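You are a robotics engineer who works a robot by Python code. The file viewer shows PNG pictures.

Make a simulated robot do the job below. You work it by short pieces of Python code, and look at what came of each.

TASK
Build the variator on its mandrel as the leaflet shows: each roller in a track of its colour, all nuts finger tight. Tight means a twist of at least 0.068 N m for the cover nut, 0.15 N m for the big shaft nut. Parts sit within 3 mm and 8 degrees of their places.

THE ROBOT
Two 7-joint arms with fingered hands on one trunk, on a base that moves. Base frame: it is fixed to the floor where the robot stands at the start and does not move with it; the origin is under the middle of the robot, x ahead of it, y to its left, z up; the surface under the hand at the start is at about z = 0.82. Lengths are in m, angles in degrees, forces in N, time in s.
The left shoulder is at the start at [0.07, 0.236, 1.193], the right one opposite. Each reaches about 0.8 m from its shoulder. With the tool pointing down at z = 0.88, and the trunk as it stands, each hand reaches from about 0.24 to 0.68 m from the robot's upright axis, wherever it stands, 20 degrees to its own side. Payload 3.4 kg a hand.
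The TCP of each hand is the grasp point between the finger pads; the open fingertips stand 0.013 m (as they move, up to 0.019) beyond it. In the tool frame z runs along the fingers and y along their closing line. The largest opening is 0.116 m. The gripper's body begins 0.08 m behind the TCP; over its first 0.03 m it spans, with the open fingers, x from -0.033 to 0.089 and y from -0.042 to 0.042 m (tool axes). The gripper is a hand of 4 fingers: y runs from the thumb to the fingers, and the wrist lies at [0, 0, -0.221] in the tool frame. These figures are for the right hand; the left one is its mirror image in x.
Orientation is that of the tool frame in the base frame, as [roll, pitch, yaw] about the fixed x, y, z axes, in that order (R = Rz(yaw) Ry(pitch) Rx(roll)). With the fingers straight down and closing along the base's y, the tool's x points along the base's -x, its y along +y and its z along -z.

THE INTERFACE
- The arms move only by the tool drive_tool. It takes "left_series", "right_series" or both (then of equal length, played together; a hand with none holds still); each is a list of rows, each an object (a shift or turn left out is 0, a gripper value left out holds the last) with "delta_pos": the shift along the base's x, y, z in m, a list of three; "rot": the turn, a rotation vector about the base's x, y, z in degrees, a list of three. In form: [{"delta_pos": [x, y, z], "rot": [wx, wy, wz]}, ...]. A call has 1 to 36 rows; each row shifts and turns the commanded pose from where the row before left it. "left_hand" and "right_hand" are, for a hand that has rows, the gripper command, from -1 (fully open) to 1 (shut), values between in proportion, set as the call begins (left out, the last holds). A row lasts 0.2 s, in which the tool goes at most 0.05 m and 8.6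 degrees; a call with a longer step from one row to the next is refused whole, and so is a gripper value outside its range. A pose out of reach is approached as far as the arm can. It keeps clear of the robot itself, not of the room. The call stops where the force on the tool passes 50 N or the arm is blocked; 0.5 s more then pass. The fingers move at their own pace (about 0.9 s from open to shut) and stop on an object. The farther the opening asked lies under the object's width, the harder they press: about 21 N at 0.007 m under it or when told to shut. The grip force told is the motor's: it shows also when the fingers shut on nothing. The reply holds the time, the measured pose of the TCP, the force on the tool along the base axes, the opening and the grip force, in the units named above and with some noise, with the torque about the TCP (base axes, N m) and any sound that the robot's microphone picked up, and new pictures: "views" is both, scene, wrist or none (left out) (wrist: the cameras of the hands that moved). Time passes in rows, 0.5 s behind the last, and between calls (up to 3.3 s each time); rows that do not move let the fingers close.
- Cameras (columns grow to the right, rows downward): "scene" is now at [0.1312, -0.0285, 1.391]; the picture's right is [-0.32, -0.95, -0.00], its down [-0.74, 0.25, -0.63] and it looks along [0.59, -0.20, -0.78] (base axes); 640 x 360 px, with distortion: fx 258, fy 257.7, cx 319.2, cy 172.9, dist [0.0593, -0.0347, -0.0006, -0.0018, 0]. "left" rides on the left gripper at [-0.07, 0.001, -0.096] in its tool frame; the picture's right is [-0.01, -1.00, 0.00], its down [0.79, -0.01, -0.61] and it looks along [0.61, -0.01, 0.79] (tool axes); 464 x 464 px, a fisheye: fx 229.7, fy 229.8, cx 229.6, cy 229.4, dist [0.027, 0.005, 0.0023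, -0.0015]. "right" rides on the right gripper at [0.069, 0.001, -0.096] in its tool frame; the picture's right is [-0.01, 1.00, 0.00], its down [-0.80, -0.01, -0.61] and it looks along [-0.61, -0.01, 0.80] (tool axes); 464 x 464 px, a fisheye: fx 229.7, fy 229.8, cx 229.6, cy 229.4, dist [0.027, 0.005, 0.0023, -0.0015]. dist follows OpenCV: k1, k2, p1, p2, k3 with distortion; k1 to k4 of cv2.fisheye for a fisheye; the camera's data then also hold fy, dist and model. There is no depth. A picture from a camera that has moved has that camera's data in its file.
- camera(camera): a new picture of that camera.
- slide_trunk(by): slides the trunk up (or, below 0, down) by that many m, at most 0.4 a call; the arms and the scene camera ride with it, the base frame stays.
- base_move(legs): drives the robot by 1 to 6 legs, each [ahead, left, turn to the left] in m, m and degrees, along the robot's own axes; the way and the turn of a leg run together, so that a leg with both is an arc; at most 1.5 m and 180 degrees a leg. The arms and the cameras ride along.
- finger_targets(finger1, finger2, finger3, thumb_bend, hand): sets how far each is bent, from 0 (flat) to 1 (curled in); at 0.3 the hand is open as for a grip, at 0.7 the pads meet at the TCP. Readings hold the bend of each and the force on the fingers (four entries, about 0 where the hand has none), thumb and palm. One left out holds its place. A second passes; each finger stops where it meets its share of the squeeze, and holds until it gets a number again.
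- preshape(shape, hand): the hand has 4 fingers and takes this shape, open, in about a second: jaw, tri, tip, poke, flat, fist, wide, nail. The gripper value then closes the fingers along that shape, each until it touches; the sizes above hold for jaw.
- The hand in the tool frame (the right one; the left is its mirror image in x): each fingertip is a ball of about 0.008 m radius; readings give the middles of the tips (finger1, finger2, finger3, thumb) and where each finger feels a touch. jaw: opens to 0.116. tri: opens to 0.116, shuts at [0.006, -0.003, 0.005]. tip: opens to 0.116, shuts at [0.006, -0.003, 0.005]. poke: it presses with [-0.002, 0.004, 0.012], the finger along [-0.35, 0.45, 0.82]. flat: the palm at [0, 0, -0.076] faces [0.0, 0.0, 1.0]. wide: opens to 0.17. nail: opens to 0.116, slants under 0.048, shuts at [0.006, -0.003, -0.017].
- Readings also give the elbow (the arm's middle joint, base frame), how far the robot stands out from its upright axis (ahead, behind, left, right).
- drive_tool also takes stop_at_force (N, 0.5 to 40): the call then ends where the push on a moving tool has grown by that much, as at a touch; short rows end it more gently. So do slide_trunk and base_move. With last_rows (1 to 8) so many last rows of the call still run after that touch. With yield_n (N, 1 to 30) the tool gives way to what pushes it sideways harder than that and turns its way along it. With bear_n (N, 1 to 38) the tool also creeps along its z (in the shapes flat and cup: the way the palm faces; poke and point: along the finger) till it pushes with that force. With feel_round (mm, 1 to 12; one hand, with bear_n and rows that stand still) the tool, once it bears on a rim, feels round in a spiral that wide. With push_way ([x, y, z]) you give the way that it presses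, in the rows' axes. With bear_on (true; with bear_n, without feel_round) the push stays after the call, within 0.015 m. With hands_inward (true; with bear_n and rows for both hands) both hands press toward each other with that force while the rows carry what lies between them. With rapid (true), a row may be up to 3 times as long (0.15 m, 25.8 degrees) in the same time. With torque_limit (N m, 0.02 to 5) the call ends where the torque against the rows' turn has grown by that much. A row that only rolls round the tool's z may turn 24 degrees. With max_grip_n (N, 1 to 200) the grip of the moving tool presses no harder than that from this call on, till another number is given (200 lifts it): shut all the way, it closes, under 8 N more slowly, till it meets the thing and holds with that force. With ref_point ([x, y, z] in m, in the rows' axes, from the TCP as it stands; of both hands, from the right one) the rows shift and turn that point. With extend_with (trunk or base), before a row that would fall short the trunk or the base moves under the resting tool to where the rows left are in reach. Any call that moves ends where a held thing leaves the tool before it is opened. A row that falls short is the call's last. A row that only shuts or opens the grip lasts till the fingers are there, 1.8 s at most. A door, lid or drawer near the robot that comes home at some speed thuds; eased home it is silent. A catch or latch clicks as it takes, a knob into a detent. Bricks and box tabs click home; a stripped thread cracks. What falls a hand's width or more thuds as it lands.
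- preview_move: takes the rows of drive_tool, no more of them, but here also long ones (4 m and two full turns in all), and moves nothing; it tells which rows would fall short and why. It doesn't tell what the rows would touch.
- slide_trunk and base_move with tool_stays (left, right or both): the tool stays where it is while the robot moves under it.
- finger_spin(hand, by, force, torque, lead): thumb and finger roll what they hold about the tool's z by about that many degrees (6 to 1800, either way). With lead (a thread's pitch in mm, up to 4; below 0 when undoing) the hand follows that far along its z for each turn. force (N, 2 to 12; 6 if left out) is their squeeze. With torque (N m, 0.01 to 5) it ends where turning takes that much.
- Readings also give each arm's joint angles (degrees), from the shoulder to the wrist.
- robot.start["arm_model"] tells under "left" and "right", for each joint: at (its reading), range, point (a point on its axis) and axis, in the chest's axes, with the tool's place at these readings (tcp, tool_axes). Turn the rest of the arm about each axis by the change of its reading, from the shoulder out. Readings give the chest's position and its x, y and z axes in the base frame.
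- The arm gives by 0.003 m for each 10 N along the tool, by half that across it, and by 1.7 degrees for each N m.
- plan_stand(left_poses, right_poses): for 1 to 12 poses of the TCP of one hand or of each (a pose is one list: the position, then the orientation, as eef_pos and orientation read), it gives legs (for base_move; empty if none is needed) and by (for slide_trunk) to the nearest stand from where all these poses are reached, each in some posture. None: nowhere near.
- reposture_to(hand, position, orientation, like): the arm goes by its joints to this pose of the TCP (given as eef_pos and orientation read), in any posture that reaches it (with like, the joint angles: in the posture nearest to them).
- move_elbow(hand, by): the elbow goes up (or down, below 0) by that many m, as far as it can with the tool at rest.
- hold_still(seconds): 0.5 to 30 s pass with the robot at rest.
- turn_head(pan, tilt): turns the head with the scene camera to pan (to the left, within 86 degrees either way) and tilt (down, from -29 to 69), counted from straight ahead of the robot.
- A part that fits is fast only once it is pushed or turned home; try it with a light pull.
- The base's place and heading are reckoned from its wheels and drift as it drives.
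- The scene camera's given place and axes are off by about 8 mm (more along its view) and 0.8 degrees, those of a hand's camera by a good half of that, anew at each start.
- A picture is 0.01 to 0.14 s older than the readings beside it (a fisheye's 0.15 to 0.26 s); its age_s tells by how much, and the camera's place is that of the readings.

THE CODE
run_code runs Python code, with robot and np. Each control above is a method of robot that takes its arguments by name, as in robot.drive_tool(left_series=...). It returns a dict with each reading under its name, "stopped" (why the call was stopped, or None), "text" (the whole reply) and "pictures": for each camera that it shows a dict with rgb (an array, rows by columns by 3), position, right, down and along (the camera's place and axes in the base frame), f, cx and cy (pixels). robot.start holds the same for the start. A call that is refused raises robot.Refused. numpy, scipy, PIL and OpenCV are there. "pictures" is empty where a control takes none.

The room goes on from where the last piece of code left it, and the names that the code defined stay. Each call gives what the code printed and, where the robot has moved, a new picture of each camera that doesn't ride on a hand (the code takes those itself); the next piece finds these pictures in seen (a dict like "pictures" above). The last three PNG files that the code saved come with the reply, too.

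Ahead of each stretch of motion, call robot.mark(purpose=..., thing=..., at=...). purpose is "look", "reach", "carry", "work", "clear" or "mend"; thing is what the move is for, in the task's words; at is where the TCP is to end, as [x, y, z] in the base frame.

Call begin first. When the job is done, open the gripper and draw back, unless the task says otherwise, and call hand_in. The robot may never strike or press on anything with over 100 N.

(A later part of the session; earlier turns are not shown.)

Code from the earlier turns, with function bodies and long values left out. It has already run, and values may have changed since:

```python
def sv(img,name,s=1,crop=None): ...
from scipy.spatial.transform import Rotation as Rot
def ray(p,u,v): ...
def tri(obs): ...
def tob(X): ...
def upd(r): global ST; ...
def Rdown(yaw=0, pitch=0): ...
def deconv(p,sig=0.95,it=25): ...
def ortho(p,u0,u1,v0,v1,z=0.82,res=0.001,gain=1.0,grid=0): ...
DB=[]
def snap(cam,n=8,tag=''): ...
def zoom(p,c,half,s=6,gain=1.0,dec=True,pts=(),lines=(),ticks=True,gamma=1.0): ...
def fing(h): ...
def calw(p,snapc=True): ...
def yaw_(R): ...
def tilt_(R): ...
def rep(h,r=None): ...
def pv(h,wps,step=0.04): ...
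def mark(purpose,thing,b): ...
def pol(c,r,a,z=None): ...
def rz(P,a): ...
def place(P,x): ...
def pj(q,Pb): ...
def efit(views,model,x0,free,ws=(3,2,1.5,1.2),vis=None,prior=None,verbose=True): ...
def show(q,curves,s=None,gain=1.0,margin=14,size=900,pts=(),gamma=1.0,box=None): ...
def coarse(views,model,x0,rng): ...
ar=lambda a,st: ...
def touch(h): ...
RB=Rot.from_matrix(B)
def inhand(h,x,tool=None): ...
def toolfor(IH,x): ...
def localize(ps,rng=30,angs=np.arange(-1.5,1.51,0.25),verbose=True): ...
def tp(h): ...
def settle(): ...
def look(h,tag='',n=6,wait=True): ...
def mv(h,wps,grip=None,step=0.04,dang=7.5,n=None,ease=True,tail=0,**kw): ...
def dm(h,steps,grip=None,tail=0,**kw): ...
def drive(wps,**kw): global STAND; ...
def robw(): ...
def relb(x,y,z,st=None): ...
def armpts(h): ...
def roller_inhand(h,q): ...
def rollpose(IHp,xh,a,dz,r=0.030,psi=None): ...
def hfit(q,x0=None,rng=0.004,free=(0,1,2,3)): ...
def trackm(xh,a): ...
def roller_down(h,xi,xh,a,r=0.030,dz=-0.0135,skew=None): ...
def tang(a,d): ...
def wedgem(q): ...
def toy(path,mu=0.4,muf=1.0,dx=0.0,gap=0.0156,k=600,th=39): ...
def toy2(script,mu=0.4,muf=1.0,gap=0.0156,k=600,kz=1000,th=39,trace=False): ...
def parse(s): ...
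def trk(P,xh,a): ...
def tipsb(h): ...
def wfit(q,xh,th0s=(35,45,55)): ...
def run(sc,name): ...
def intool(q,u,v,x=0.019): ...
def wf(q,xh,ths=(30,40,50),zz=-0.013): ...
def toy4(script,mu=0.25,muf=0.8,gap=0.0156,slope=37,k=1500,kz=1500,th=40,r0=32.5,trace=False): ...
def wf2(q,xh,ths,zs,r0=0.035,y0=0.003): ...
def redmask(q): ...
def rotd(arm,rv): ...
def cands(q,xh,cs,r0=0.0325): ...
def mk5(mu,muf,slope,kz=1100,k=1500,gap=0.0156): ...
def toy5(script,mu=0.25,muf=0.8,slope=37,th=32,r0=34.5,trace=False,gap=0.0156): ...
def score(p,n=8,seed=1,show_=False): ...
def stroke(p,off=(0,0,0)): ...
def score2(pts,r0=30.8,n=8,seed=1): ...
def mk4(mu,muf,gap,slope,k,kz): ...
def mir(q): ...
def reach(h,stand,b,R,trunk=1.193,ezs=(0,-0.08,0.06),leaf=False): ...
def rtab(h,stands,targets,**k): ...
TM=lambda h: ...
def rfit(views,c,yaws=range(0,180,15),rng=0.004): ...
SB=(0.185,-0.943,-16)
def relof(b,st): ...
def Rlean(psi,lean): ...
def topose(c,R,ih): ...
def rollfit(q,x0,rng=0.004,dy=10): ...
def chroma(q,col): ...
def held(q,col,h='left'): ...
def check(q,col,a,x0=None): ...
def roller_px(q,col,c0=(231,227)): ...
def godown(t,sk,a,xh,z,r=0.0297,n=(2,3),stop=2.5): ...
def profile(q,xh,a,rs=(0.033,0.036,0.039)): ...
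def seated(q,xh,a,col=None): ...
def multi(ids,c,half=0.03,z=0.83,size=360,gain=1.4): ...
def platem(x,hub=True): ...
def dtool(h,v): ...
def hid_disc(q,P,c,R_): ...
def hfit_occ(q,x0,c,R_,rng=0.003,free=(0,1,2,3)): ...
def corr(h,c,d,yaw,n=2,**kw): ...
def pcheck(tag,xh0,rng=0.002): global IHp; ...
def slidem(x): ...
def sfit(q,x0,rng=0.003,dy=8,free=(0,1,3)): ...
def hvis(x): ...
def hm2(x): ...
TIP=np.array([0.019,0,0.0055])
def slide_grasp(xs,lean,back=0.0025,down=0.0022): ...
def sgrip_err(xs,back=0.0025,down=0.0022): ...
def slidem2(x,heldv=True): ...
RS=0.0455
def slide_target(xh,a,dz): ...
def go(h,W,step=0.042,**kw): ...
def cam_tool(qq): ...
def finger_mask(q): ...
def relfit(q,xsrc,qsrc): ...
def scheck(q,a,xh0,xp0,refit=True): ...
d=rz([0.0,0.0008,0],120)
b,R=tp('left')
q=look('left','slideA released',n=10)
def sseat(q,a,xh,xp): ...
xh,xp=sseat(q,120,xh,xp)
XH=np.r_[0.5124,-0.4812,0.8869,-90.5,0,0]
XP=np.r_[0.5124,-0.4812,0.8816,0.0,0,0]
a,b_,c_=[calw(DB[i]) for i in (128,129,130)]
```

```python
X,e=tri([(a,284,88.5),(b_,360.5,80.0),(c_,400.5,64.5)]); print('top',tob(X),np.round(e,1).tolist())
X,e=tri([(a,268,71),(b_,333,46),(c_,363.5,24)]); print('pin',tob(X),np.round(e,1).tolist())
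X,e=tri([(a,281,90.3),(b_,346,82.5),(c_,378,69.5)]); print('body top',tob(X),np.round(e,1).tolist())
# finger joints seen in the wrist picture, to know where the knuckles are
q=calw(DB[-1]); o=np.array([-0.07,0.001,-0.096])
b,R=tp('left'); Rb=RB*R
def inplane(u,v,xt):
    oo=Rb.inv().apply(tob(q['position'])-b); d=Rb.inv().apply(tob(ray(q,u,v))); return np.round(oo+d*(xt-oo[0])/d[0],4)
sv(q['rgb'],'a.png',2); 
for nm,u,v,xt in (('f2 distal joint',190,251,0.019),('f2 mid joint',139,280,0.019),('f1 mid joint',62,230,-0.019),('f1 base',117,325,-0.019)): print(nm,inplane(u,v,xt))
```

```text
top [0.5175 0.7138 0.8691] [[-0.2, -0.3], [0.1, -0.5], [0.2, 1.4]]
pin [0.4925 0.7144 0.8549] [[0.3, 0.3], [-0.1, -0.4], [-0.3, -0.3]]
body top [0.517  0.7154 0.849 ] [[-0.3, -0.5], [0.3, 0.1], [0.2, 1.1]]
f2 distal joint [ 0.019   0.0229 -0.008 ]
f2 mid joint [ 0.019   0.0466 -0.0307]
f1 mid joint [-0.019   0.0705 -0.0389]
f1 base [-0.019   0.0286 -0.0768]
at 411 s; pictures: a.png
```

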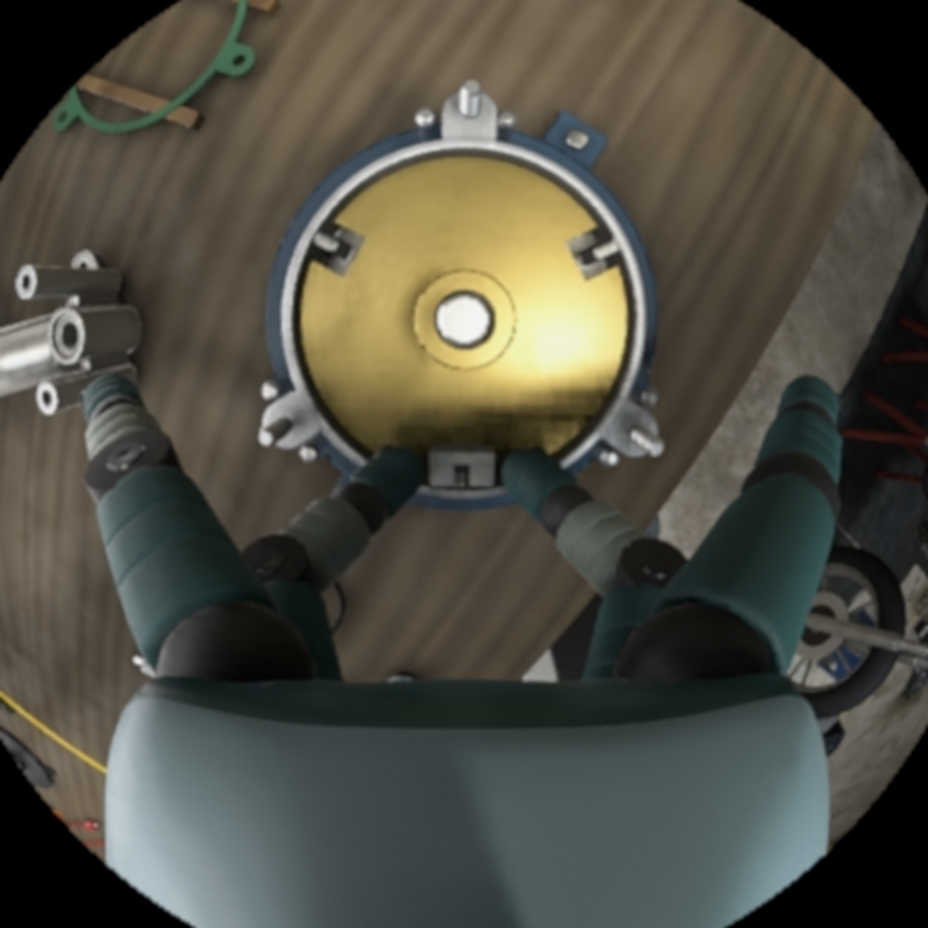

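```python
xs=np.r_[0.5029,0.650,0.836,-3.7,0,0]
def slide_grasp(xs,lean,back=0.0025,down=0.0025):
    R=Rlean(xs[3]-180,lean); g=place(np.array([[-back,0,-down]]),xs)[0]; return topose(g,R,TIP),R
Pg,Rg=slide_grasp(xs,0); print(Pg)
for st_ in [(0.19,-0.05,-15),(0.17,-0.02,-15),(0.16,0.0,-10),(0.17,0.03,-16),(0.21,0.10,-20),(0.15,-0.03,-18)]:
    o=reach('left',st_,Pg,Rg); o2=reach('left',st_,Pg+[0,0,0.15],Rg); print(st_,np.round(relof(Pg,st_),3),None if o is None else (round(o[0],1),np.round(o[1]).tolist()),None if o2 is None else (round(o2[0],1),np.round(o2[1]).tolist()))
xt=slide_target(XH,0,0.006); Pd,Rd=slide_grasp(xt,0); print(Pd,np.round(relof(Pd,SB),3),reach('left',SB,Pd,Rd))
```

```text
[0.4814 0.6514 0.839 ]
(0.19, -0.05, -15) [0.1   0.753] (np.float64(16.4), [6.0, 106.0, -86.0, 58.0, -13.0, 49.0, 21.0]) (np.float64(20.2), [62.0, 122.0, -84.0, 65.0, -69.0, 80.0, 44.0])
(0.17, -0.02, -15) [0.127 0.729] (np.float64(21.1), [21.0, 109.0, -88.0, 67.0, -32.0, 47.0, 35.0]) (np.float64(23.4), [63.0, 124.0, -82.0, 74.0, -72.0, 80.0, 51.0])
(0.16, 0.0, -10) [0.203 0.697] (np.float64(24.2), [13.0, 108.0, -70.0, 73.0, -45.0, 47.0, 47.0]) (np.float64(27.4), [59.0, 118.0, -75.0, 80.0, -74.0, 80.0, 59.0])
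(0.17, 0.03, -16) [0.128 0.683] (np.float64(29.3), [50.0, 117.0, -101.0, 84.0, -60.0, 48.0, 55.0]) (np.float64(17.3), [90.0, 130.0, -87.0, 90.0, -90.0, 93.0, 62.0])
(0.21, 0.1, -20) [0.066 0.611] (np.float64(10.6), [67.0, 136.0, -112.0, 105.0, -81.0, 50.0, 69.0]) (np.float64(-1.5), [112.0, 149.0, -87.0, 111.0, -103.0, 110.0, 66.0])
(0.15, -0.03, -18) [0.105 0.75 ] (np.float64(16.9), [6.0, 106.0, -85.0, 59.0, -15.0, 48.0, 25.0]) (np.float64(20.7), [62.0, 122.0, -83.0, 66.0, -69.0, 80.0, 48.0])
[ 0.5364 -0.4814  0.9114] [0.211 0.541] (np.float64(19.90597579742264), array([ 64.9836, 127.094 , -88.858 , 119.6819, -86.1257,  66.301 ,  97.4442]), 1, 0.06)
at 411 s; pictures: none, as the robot has not moved
```

```python
SC2=(0.16,0.02,-14)
st=robw(); rel=relof(Pg,SC2); Ph=relb(rel[0],rel[1],0.98); yh=176.3+st[2]-SC2[2]; print(Ph,yh)
b,R=tp('left')
W=[(b+[0,0,0.05],R),((0.56,-0.27,0.99),Rlean(-10,-5)),((0.645,-0.03,0.99),Rdown(55)),((0.65,0.18,0.985),Rdown(115)),(Ph,Rdown(yh))]
r=pv('left',W,0.045)
if 'every row' in r['text']:
    r=mv('left',W[:1],step=0.03)
    mark('reach','slide',Pg)
    r=mv('left',W[1:],step=0.045,dang=8.3)
    if not r['stopped']:
        r=drive([SC2])
        settle(); s1=snap('scene',4); s2=snap('left',6,'slideC high'); localize([s1,s2]); rep('left'); fing('left')
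        q=calw(s2); xs=sfit(q,xs,0.004,4)
        sv(s2['rgb'],'a.png',2); sv(show(q,slidem(xs),size=500,margin=20),'c.png')
```

```text
[0.6265 0.3352 0.98  ] 165.71103536062398
preview left : every row is in reach
left t=412.6 at [ 0.498  -0.4561  0.9554] yaw -59.6 tilt [  9.7 -16.9] F [0.2 0.1 0. ] M [ 0.01 -0.01  0.02] w 0.1709 g 0.1 j [  79   12  -87  114 -118   86  -25]
  >> stops so far: 1
left t=419.0 at [0.6265 0.3352 0.98  ] yaw 165.7 tilt [-0. -0.] F [ 0.1  0.1 -0.1] M [-0.03 -0.02  0.03] w 0.1709 g 0.0 j [ 68 125 -83  85 -77  80  60]
  >> stops so far: 1
legs [[-0.114, 0.221, 10.589]] now [  0.1518   0.0187 -13.889 ] stand 9 STOP None
  >> stops so far: 1
coarse [ 0.9518  0.     -0.001   0.    ]
stand 9 fine [ 0.41 -0.75  0.01  1.05] n 50258 resid 0.26 OFF mm/deg [ -1.3 -15.8] -1.37
left t=421.7 at [0.4765 0.6519 0.9811] yaw 176.5 tilt [ 0.1 -0.1] F [ 0.3 -0.2 -0.4] M [0.03 0.03 0.  ] w 0.1709 g 0.1 j [ 68 124 -83  85 -77  80  60]
left fingers w 0.1709 bend [0.0, 0.61, 0.61, 0.0] tips [[-0.0193, 0.0944, -0.0133], [0.0195, 0.0216, 0.0052], [0.0192, -0.0202, 0.005], [-0.0198, -0.0915, -0.0118]] ff [0.0, 0.1, 0.0, 0.0, 0.0, 0.1]
fit [0.5023, 0.6495, 0.836, -3.2189, 0.0, 0.0] n 64 med px 0.17 sd [0.18, 0.26, 1.49]
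at 422 s; pictures: scene, a.png, c.png
```

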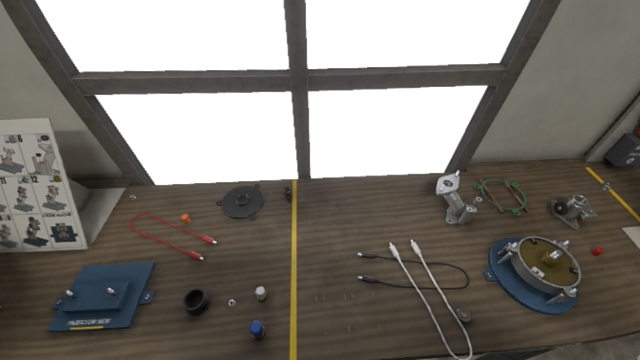

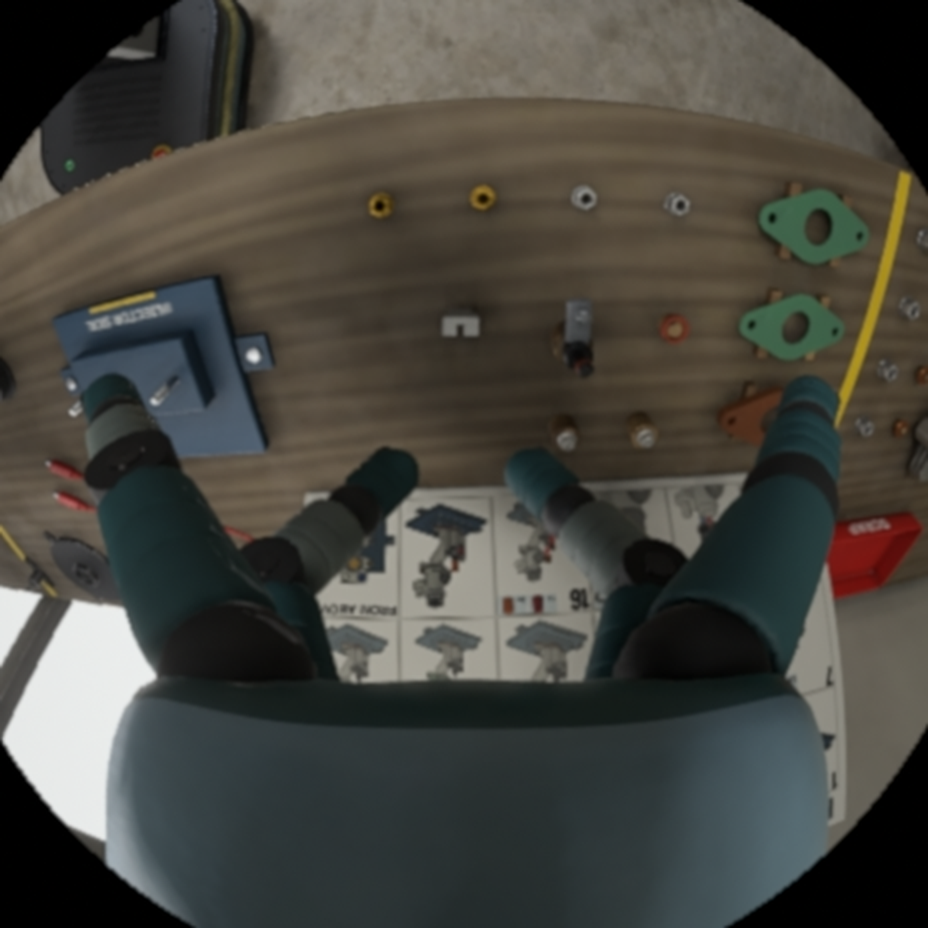

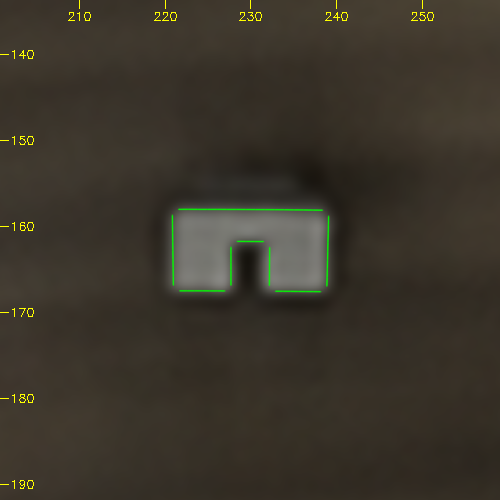

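```python
Pg,Rg=slide_grasp(xs,0)
r=mv('left',[(Pg+[-0.001,0,0.022],Rg)],step=0.04)
q=look('left','slideC hover'); xs=sfit(q,xs,0.003,4); e,dy=sgrip_err(xs); rep('left')
sv(q['rgb'],'a.png',2); sv(show(q,slidem(xs),size=500,margin=30,gain=1.4),'c.png')
```

```text
left t=424.0 at [0.4798 0.6507 0.861 ] yaw 176.8 tilt [-0. -0.] F [0.6 0.5 0.4] M [ 0.03  0.01 -0.01] w 0.1709 g 0.0 j [  71  116 -103   81  -76   62   61]
  >> stops so far: 1
fit [0.5035, 0.6487, 0.836, -3.1443, 0.0, 0.0] n 64 med px 0.15 sd [0.13, 0.13, 1.13]
grasp point minus tips, bench mm [  1.9   1.4 -22.1] yaw err -0.2
left t=424.5 at [0.4801 0.6485 0.8614] yaw 177.0 tilt [-0.1  0.1] F [ 0.2  0.1 -0.3] M [ 0.    0.   -0.03] w 0.1709 g 0.1 j [  71  116 -103   81  -76   62   61]
at 424 s; pictures: scene, a.png, c.png
```

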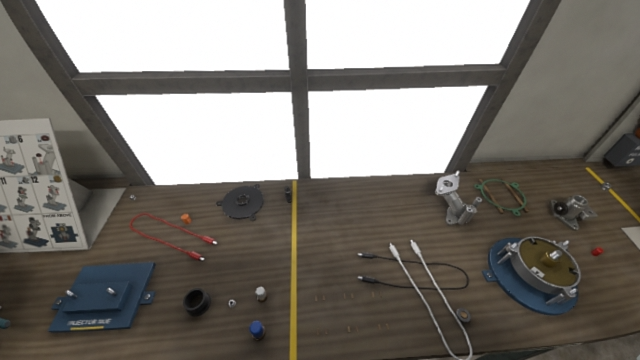

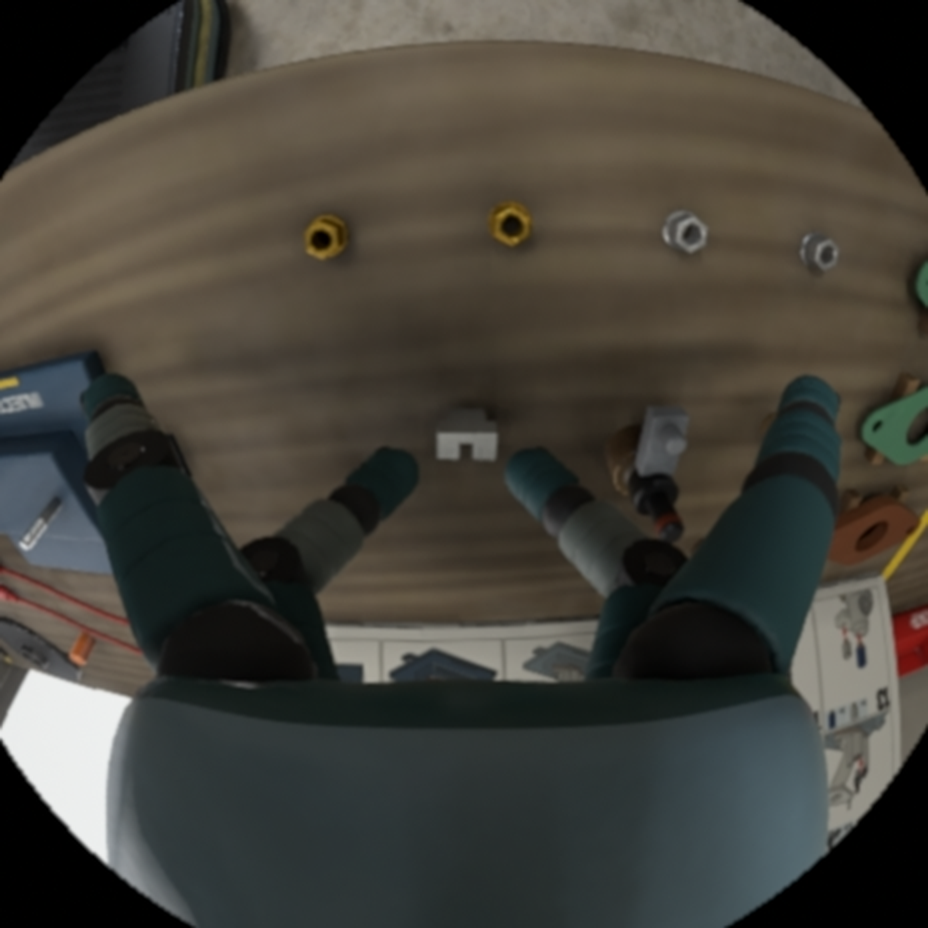

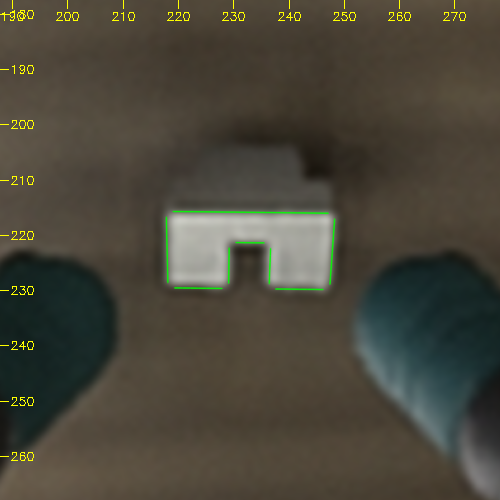

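```python
x_=efit([q],lambda x:slidem2(x,False),xs,[0,1,2,3],ws=(1.5,1.2))
r=dm('left',[([0.0014,0.0006,-0.008],0,2),([0,0,-0.0141],0,3)],stop_at_force=3)
q=look('left','slideC down'); xs=sfit(q,xs,0.002,4); e,dy=sgrip_err(xs)
x_=efit([q],lambda x:slidem2(x,False),xs,[0,1,2,3],ws=(1.5,1.2)); sgrip_err(x_); touch('left'); fing('left')
sv(q['rgb'],'a.png',2); sv(show(q,slidem2(x_,False),size=600,margin=25,gain=1.6),'c.png')
```

```text
fit [0.5027, 0.6487, 0.8372, -4.0374, 0.0, 0.0] n 87 med px 0.14 sd [0.7, 0.09, 0.99, 0.84]
left t=426.0 at [0.4815 0.6491 0.8393] yaw 177.0 tilt [-0.1  0.1] F [-0.3  0.4 -0.2] M [ 0.01 -0.01  0.  ] w 0.1709 g 0.0 j [  71  114 -107   78  -74   58   60]
  >> stops so far: 1
fit [0.5037, 0.6488, 0.836, -3.6123, 0.0, 0.0] n 64 med px 0.15 sd [0.13, 0.1, 1.14]
grasp point minus tips, bench mm [1.7 1.  0.6] yaw err -0.6
fit [0.5028, 0.6488, 0.837, -4.3267, 0.0, 0.0] n 92 med px 0.16 sd [0.85, 0.08, 0.99, 0.92]
grasp point minus tips, bench mm [0.8 1.  1.6] yaw err -1.4
touch None meanF [-0.06 -0.16  0.13]
left fingers w 0.1709 bend [0.0, 0.61, 0.61, 0.0] tips [[-0.0193, 0.0944, -0.0133], [0.0195, 0.0216, 0.0052], [0.0192, -0.0202, 0.005], [-0.0198, -0.0915, -0.0118]] ff [0.0, 0.0, 0.0, 0.1, 0.0, 0.0]
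at 427 s; pictures: scene, a.png, c.png
```

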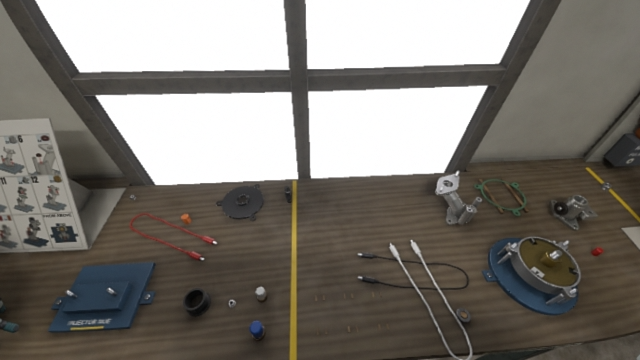

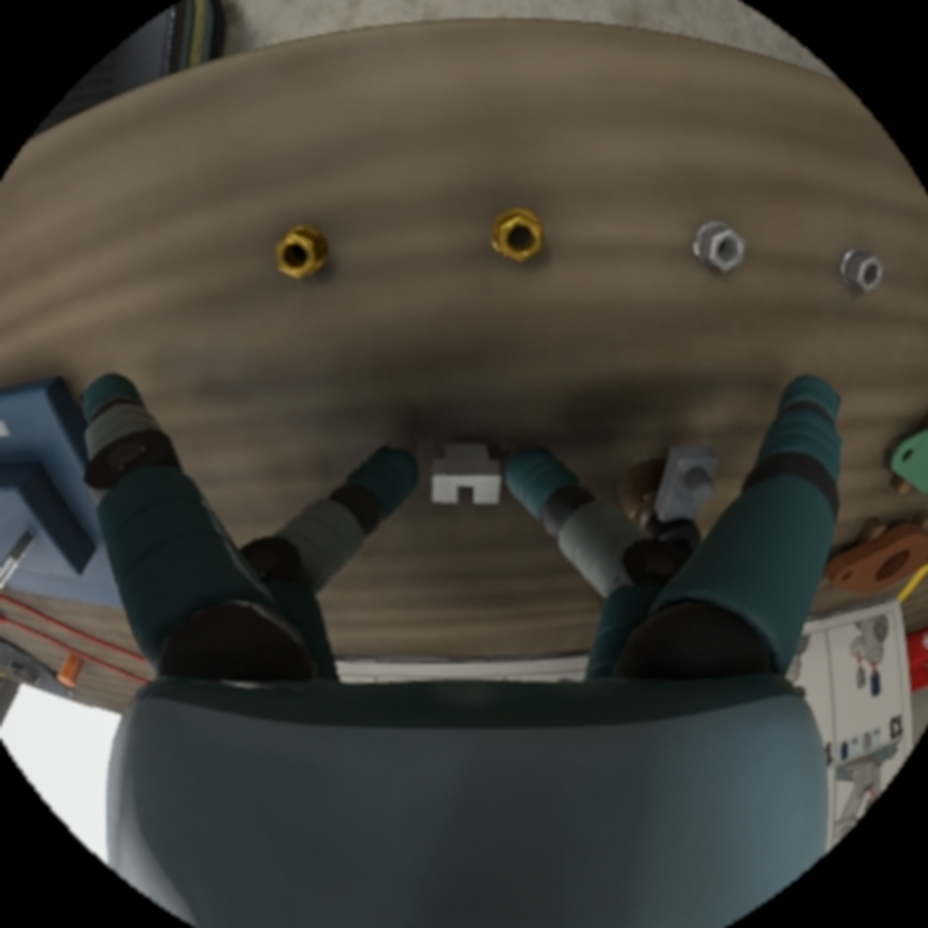

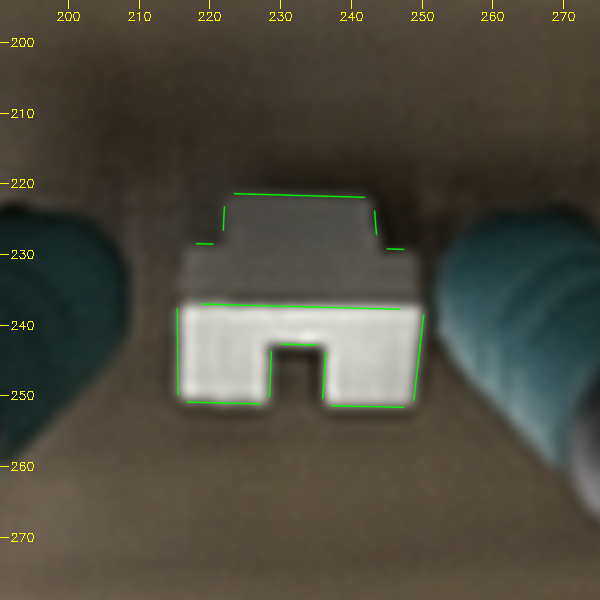

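```python
r=dm('left',[([0.0011,0.0006,0.0012],0,1)])
r=upd(robot.finger_targets(hand='left',finger2=0.665,finger3=0.665)); fing('left')
q=look('left','slideC grip',n=10)
xs=efit([q],slidem2,coarse([q],slidem2,np.r_[xs[:2],0.8363,xs[3:]],{0:ar(0.002,0.0005),1:ar(0.002,0.0005)}),[0,1,3],ws=(1.5,1.2)); sgrip_err(xs)
x_=efit([q],slidem2,xs,[0,1,2,3,4,5],ws=(1.5,1.2))
IHs=inhand('left',xs); fing('left'); touch('left'); print(np.round(IHs[0]*1e3,1))
sv(show(q,slidem2(xs),size=700,margin=20,gain=1.6),'c.png')
```

```text
left t=427.1 at [0.4817 0.6495 0.8399] yaw 177.0 tilt [-0.1  0.1] F [0.1 0.4 0.7] M [ 0.02  0.05 -0.02] w 0.1709 g 0.0 j [  71  114 -107   78  -74   58   60]
  >> stops so far: 1
left fingers w 0.1709 bend [0.0, 0.65, 0.64, 0.0] tips [[-0.0193, 0.0944, -0.0133], [0.0191, 0.0148, 0.0064], [0.0189, -0.0154, 0.0062], [-0.0198, -0.0915, -0.0118]] ff [0.0, 5.8, 5.8, 0.0, 0.1, 0.0]
fit [0.503, 0.6481, 0.8363, -4.2371, 0.0, 0.0] n 80 med px 0.16 sd [0.13, 0.09, 0.9]
grasp point minus tips, bench mm [-0.6  0.  -0.6] yaw err -1.3
fit [0.5028, 0.6481, 0.8367, -3.9119, 0.2011, 1.3297] n 80 med px 0.14 sd [0.96, 0.18, 1.08, 2.15, 2.09, 1.55]
left fingers w 0.1709 bend [0.0, 0.65, 0.64, 0.0] tips [[-0.0193, 0.0944, -0.0133], [0.0191, 0.0148, 0.0064], [0.0189, -0.0154, 0.0062], [-0.0198, -0.0915, -0.0118]] ff [0.0, 6.2, 6.1, 0.0, 0.0, 0.0]
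touch [None, [0.0186, 0.0098, 0.0053], [0.0185, -0.0099, 0.0058], None] meanF [-0.28 -0.22  1.07]
[20.9  0.1  3.9]
at 429 s; pictures: scene, c.png
```

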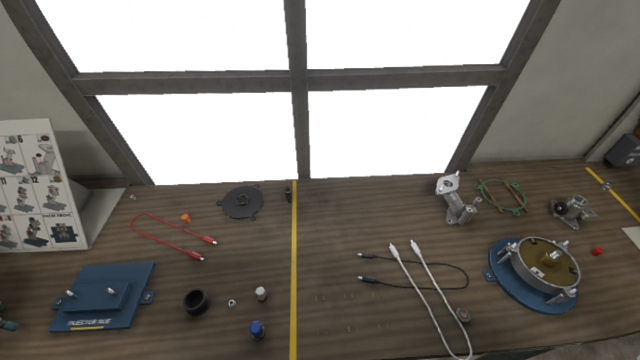

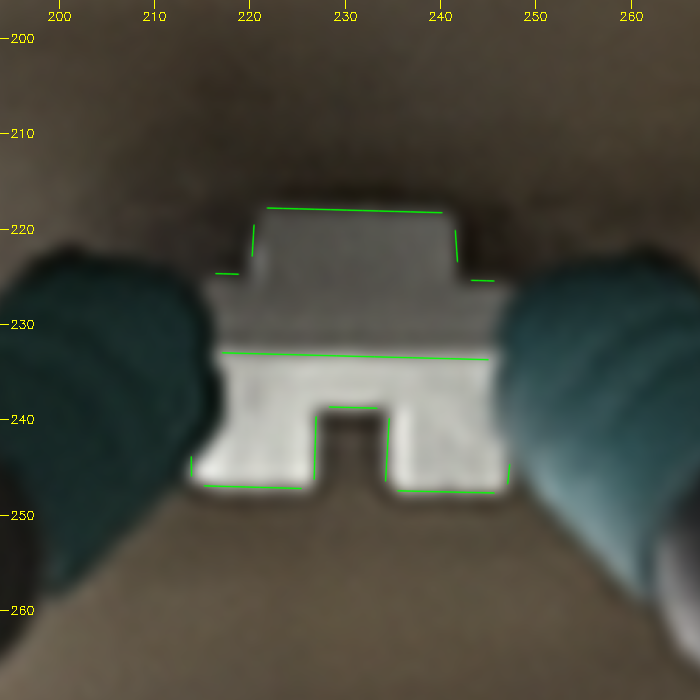

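```python
SREF=(xs,q)
xt=slide_target(XH,0,0.008); Pd,Rd=toolfor(IHs,xt); print(Pd,yaw_(Rd),tilt_(Rd))
st=robw(); rel=relof(Pd,SB); Ph=relb(rel[0],rel[1],1.0); Rh=Rot.from_euler('z',st[2]-SB[2],degrees=True)*Rd
b,R=tp('left')
mark('carry','slide',Pd-[0,0,0.015])
W=[(b+[0,0,0.055],R),(Ph,Rh)]
r=go('left',W,step=0.035); fing('left')
if r and not r['stopped']:
    r=drive([(0.10,-0.33,-15),(0.095,-0.67,-16),SB])
    settle(); s1=snap('scene',4); s2=snap('left',6,'slideC at B'); localize([s1,s2]); rep('left'); fing('left')
    sv(s2['rgb'],'a.png',2)
```

```text
[ 0.537  -0.4818  0.9143] -179.21663536347228 [-0.027   0.1445]
preview left : every row is in reach
left t=431.1 at [0.4869 0.4908 1.    ] yaw -177.1 tilt [-0.   0.1] F [ 0.3 -0.7 -0.5] M [ 0.03 -0.02  0.01] w 0.1709 g 6.0 j [ 67 133 -74 121 -78  81  96]
  >> stops so far: 1
left fingers w 0.1709 bend [0.0, 0.65, 0.64, 0.0] tips [[-0.0193, 0.0944, -0.0133], [0.0191, 0.0148, 0.0064], [0.0189, -0.0154, 0.0062], [-0.0198, -0.0915, -0.0118]] ff [0.0, 6.0, 6.0, 0.1, 0.1, 0.1]
legs [[0.036, -0.349, -1.126], [0.086, -0.329, -1.0], [0.162, -0.238, 0.0]] now [  0.1949  -0.9485 -15.1743] stand 10 STOP None
  >> stops so far: 1
coarse [ 0.9301  0.002   0.017  -0.25  ]
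stand 10 fine [ 0.57 -1.25  0.09  1.05] n 36778 resid 0.30 OFF mm/deg [1.5 0.2] -1.54
left t=437.4 at [ 0.5423 -0.4725  1.002 ] yaw -179.0 tilt [0.  0.2] F [ 1.3 -0.8 -0.1] M [ 0.03 -0.02 -0.03] w 0.1708 g 5.8 j [ 67 133 -74 121 -77  81  96]
left fingers w 0.1708 bend [0.0, 0.65, 0.64, 0.0] tips [[-0.0193, 0.0944, -0.0133], [0.0191, 0.0148, 0.0064], [0.0189, -0.0154, 0.0062], [-0.0198, -0.0915, -0.0118]] ff [0.1, 6.0, 6.0, 0.0, 0.0, 0.0]
at 437 s; pictures: scene, a.png
```

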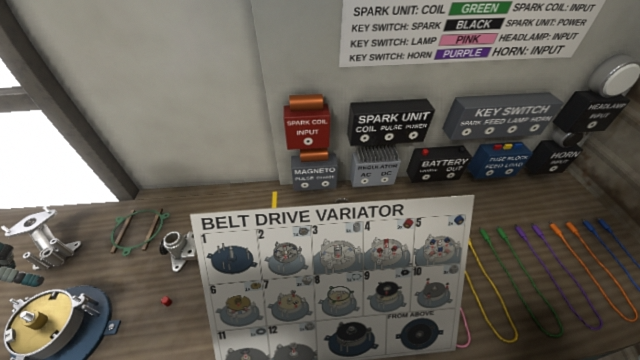

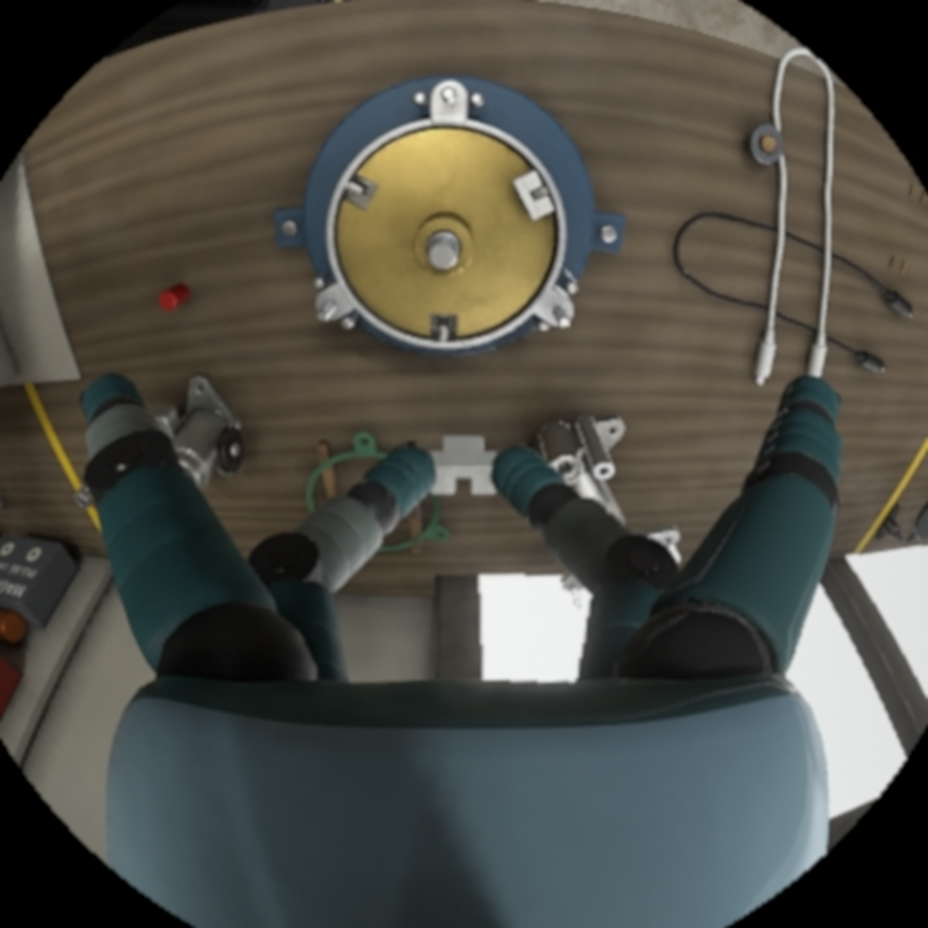

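```python
q=calw(s2); xh=efit([q],hm2,coarse([q],hm2,XH,{0:ar(0.003,0.001),1:ar(0.003,0.001)}),[0,1,2,3],ws=(2,1.5,1.2))
xt=slide_target(xh,0,0.006); Pd,Rd=toolfor(IHs,xt)
r=mv('left',[(Pd+[0,0,0.03],Rd),(Pd,Rd)],step=0.03)
q=look('left','slideC over notch',n=10)
xh,xp,x,tn,th,sk=scheck(q,0,xh,XP)
sv(zoom(q,(231,190),100,4.5,1.0),'a.png')
```

```text
fit [0.5132, -0.4817, 0.8866, -90.4885, 0.0, 0.0] n 311 med px 0.16 sd [0.08, 0.07, 0.23, 0.15]
left t=438.9 at [ 0.5378 -0.4823  0.912 ] yaw -179.2 tilt [-0.   0.1] F [ 0.7  0.8 -0.1] M [-0.02  0.   -0.03] w 0.1708 g 6.4 j [ 64 128 -89 123 -87  65 100]
  >> stops so far: 1
fit [0.5144, -0.482, 0.8871, -90.0644, 0.0, 0.0] n 253 med px 0.15 sd [0.05, 0.05, 0.12, 0.11]
fit [0.5145, -0.4822, 0.8815, -0.3214, 0.0, 0.0] n 152 med px 0.15 sd [0.08, 0.09, 0.16, 0.21]
fit [0.5596, -0.4832, 0.9068, -0.3171, 0.0336, -0.0257] n 80 med px 0.33 sd [0.14, 0.14]
refit shift mm [-0.38  0.46]
foot vs notch mm [45.56 -1.18  9.79] vs housing [45.58 -1.57  4.23] skew 0.0 tilt [ 0. -0.] tips [[44.0, -16.3, 17.1], [43.3, 13.9, 17.4]]
at 439 s; pictures: scene, b.png, a.png
```

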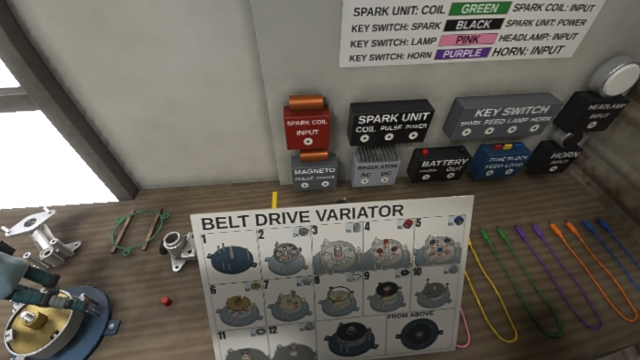

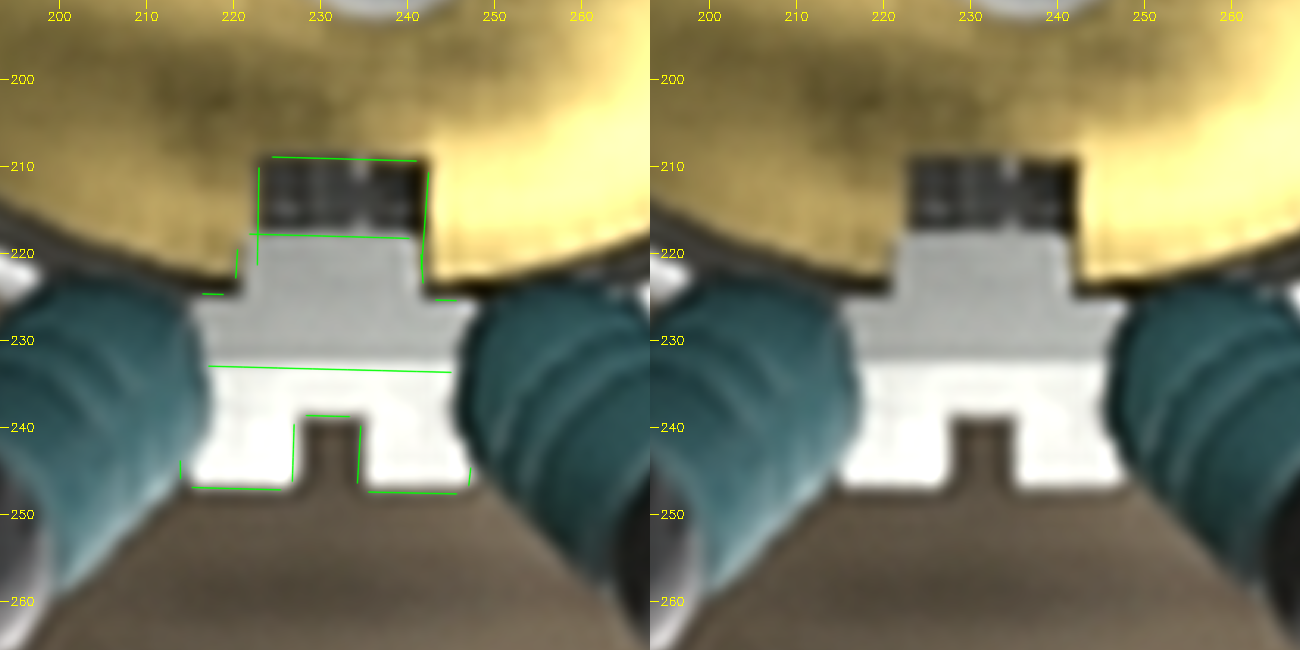

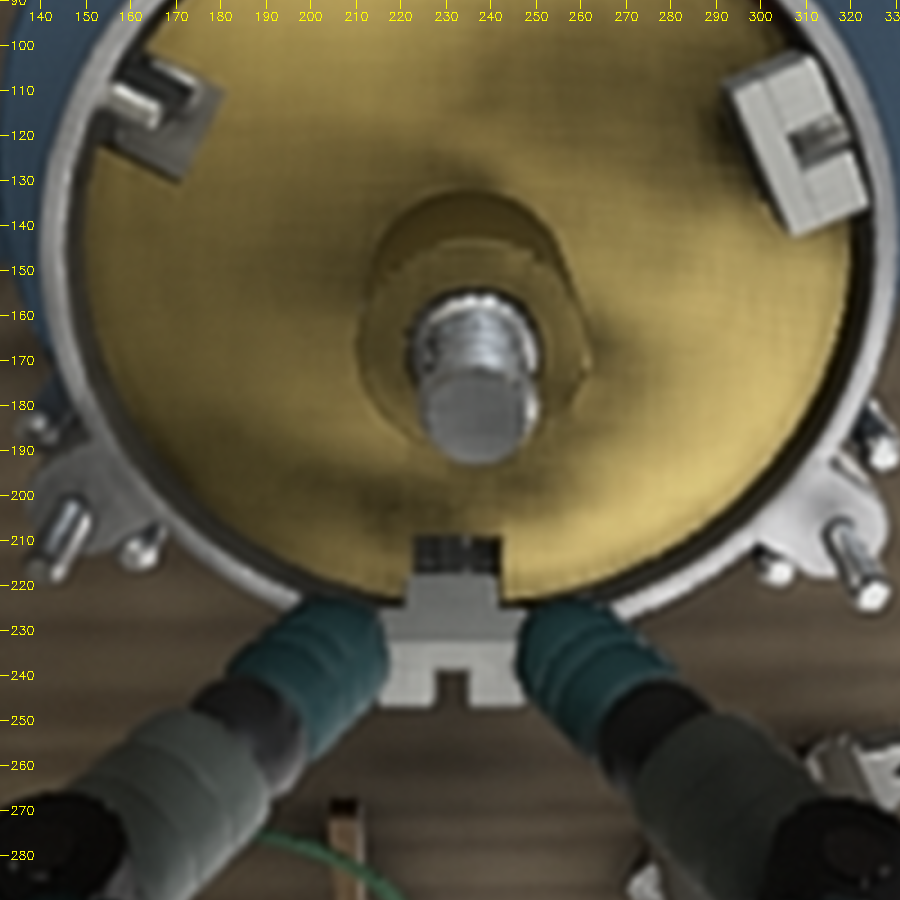

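```python
q2=calw(s2); x_=efit([q2],slidem2,relfit(q2,*SREF),[0,1,3],ws=(1.5,1.2)); print(np.round((x_-relfit(q2,*SREF))[:4]*[1e3,1e3,1e3,1],2))
x_=efit([q],slidem2,relfit(q,*SREF),[0,1,3],ws=(1.5,1.2)); print(np.round((x_-relfit(q,*SREF))[:4]*[1e3,1e3,1e3,1],2))
x__=efit([q],slidem2,x_,[0,1,3,5],ws=(1.5,1.2))
SREF=(x_,q)
xh,xp,x,tn,th,sk=scheck(q,0,xh,XP)
```

```text
fit [0.5629, -0.4725, 0.9984, 1.4189, 0.0517, -0.0829] n 80 med px 0.14 sd [0.1, 0.11, 0.97]
[-0.43  0.37  0.    1.75]
fit [0.5596, -0.4833, 0.9068, 1.7049, 0.0336, -0.0257] n 80 med px 0.26 sd [0.11, 0.15, 1.04]
[-0.38  0.31  0.    2.02]
fit [0.5596, -0.4833, 0.9068, 1.5755, 0.0336, -0.0732] n 80 med px 0.20 sd [0.19, 0.14, 1.02, 1.42]
fit [0.5144, -0.482, 0.8871, -90.0741, 0.0, 0.0] n 253 med px 0.15 sd [0.06, 0.05, 0.12, 0.11]
fit [0.5145, -0.4822, 0.8815, -0.3236, 0.0, 0.0] n 152 med px 0.14 sd [0.08, 0.08, 0.16, 0.2]
fit [0.5596, -0.4833, 0.9068, 1.7049, 0.0336, -0.0257] n 80 med px 0.20 sd [0.1, 0.13]
refit shift mm [-0.02  0.01]
foot vs notch mm [45.19 -0.86  9.78] vs housing [45.21 -1.26  4.22] skew 2.0 tilt [ 0. -0.] tips [[44.0, -16.3, 17.1], [43.3, 13.9, 17.4]]
at 439 s; pictures: b.png
```

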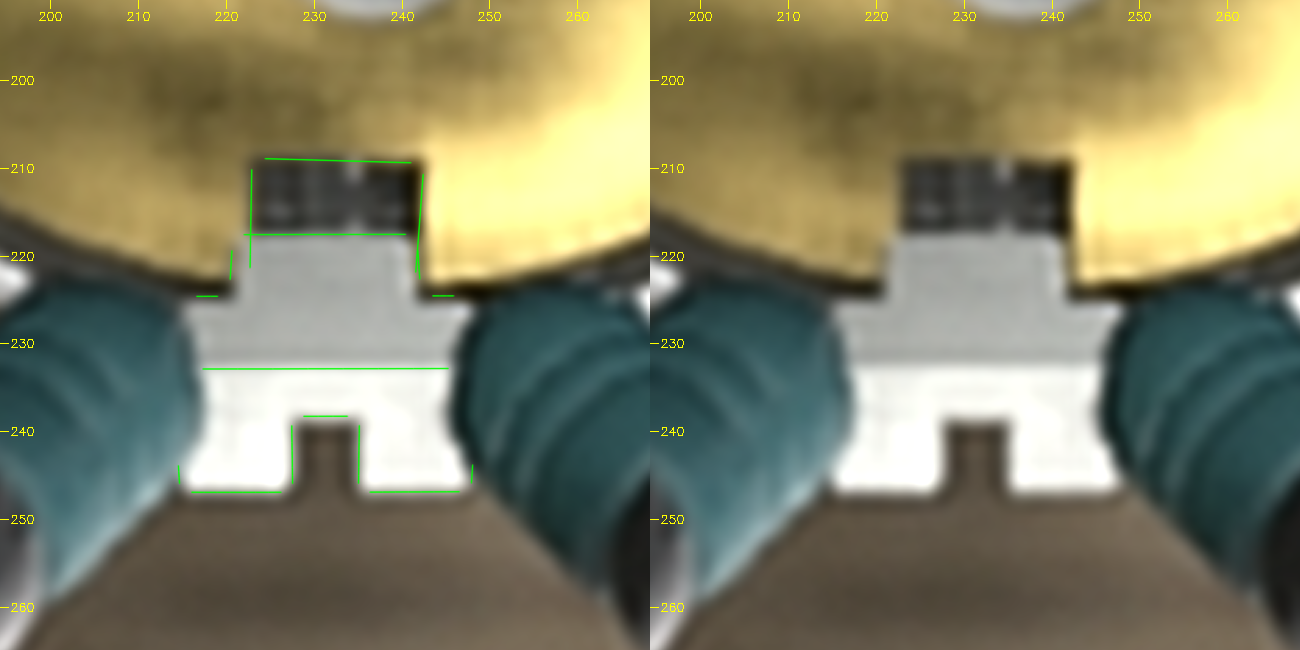

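```python
r=corr('left',x,[0.0003,0.0006,-0.0045],-1.7,n=3,stop_at_force=2.0)
q=look('left','slideC 2',n=10)
xh,xp,x,tn,th,sk=scheck(q,0,xh,xp); touch('left')
```

```text
left t=440.5 at [ 0.5394 -0.4827  0.9061] yaw 179.3 tilt [0.  0.2] F [ 0.5 -0.9  0. ] M [-0.01  0.02  0.  ] w 0.1708 g 6.0 j [ 64 128 -90 122 -87  65  98]
  >> stops so far: 1
fit [0.5139, -0.4822, 0.8861, -90.0489, 0.0, 0.0] n 251 med px 0.16 sd [0.05, 0.05, 0.11, 0.11]
fit [0.5139, -0.4824, 0.8805, 0.1622, 0.0, 0.0] n 146 med px 0.15 sd [0.07, 0.08, 0.16, 0.22]
fit [0.5597, -0.4822, 0.9029, -0.0501, -0.0173, -0.0344] n 78 med px 0.28 sd [0.16, 0.15]
refit shift mm [-0.07  0.03]
foot vs notch mm [45.87  0.02  6.91] vs housing [45.93 -0.01  1.33] skew -0.2 tilt [-0. -0.] tips [[44.3, -15.0, 14.3], [44.4, 15.2, 14.5]]
touch [None, [0.0185, 0.0101, 0.0062], [0.0193, -0.0097, 0.0062], None] meanF [ 0.09 -0.22 -0.01]
at 441 s; pictures: scene, b.png
```

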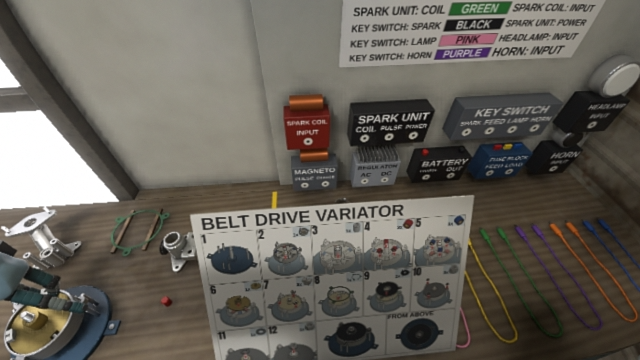

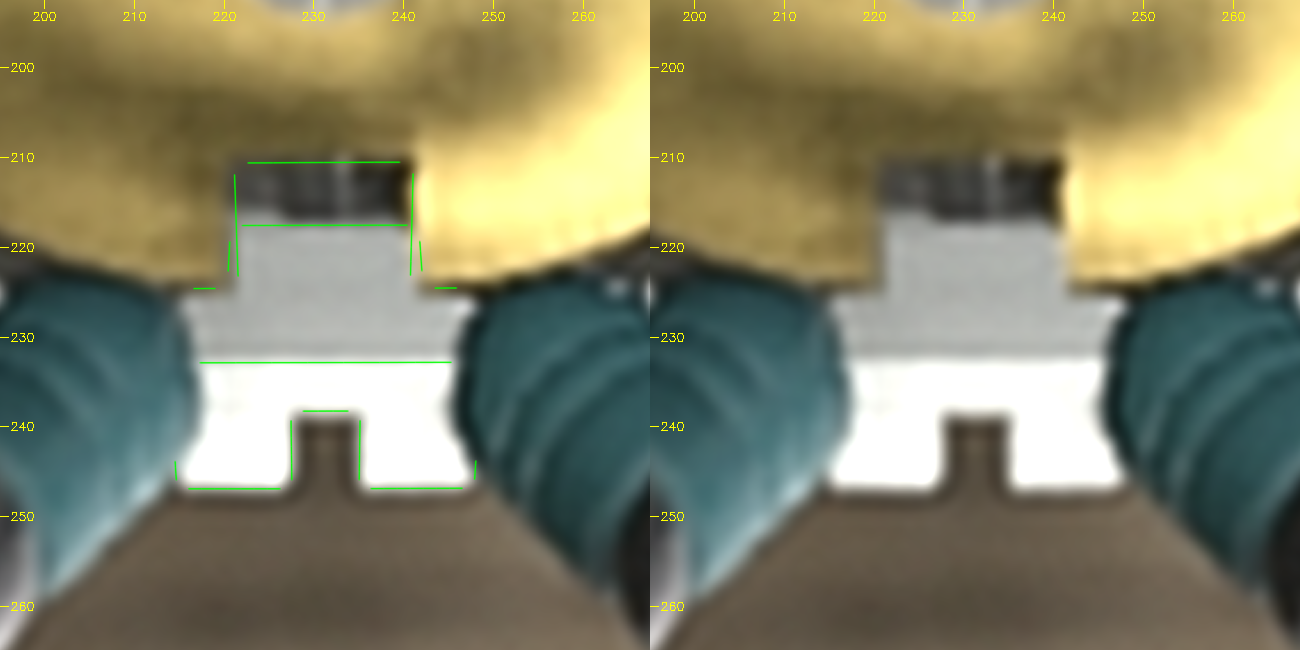

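```python
r=dm('left',[([-0.0002,-0.0002,-0.0042],0,2),([0,0,-0.004],0,3)],stop_at_force=2.0)
q=look('left','slideC 3',n=10)
xh,xp,x,tn,th,sk=scheck(q,0,xh,xp); touch('left'); fing('left')
```

```text
left t=442.4 at [ 0.539  -0.4824  0.8985] yaw 179.2 tilt [0.  0.1] F [0.  0.  0.2] M [ 0.    0.   -0.02] w 0.1708 g 5.6 j [ 64 127 -91 122 -88  63  98]
  >> stops so far: 1
fit [0.5138, -0.4826, 0.8862, -90.0794, 0.0, 0.0] n 246 med px 0.16 sd [0.05, 0.05, 0.1, 0.11]
fit [0.5139, -0.4828, 0.8805, 0.7103, 0.0, 0.0] n 130 med px 0.14 sd [0.07, 0.07, 0.16, 0.22]
fit [0.5594, -0.4824, 0.8947, -0.0972, -0.0584, -0.036] n 79 med px 0.23 sd [0.14, 0.11]
refit shift mm [ 0.27 -0.03]
foot vs notch mm [45.25 -0.13 -1.29] vs housing [45.31  0.3  -6.93] skew -0.8 tilt [-0.1 -0. ] tips [[43.6, -14.7, 6.0], [43.8, 15.5, 6.3]]
touch [None, [0.0188, 0.0096, 0.0064], [0.0191, -0.0099, 0.0057], None] meanF [-0.19 -0.17  0.13]
left fingers w 0.1708 bend [0.0, 0.65, 0.64, 0.0] tips [[-0.0193, 0.0944, -0.0133], [0.0191, 0.0148, 0.0064], [0.0189, -0.0154, 0.0062], [-0.0198, -0.0915, -0.0118]] ff [0.1, 6.1, 6.0, 0.1, 0.0, 0.0]
at 443 s; pictures: scene, b.png
```

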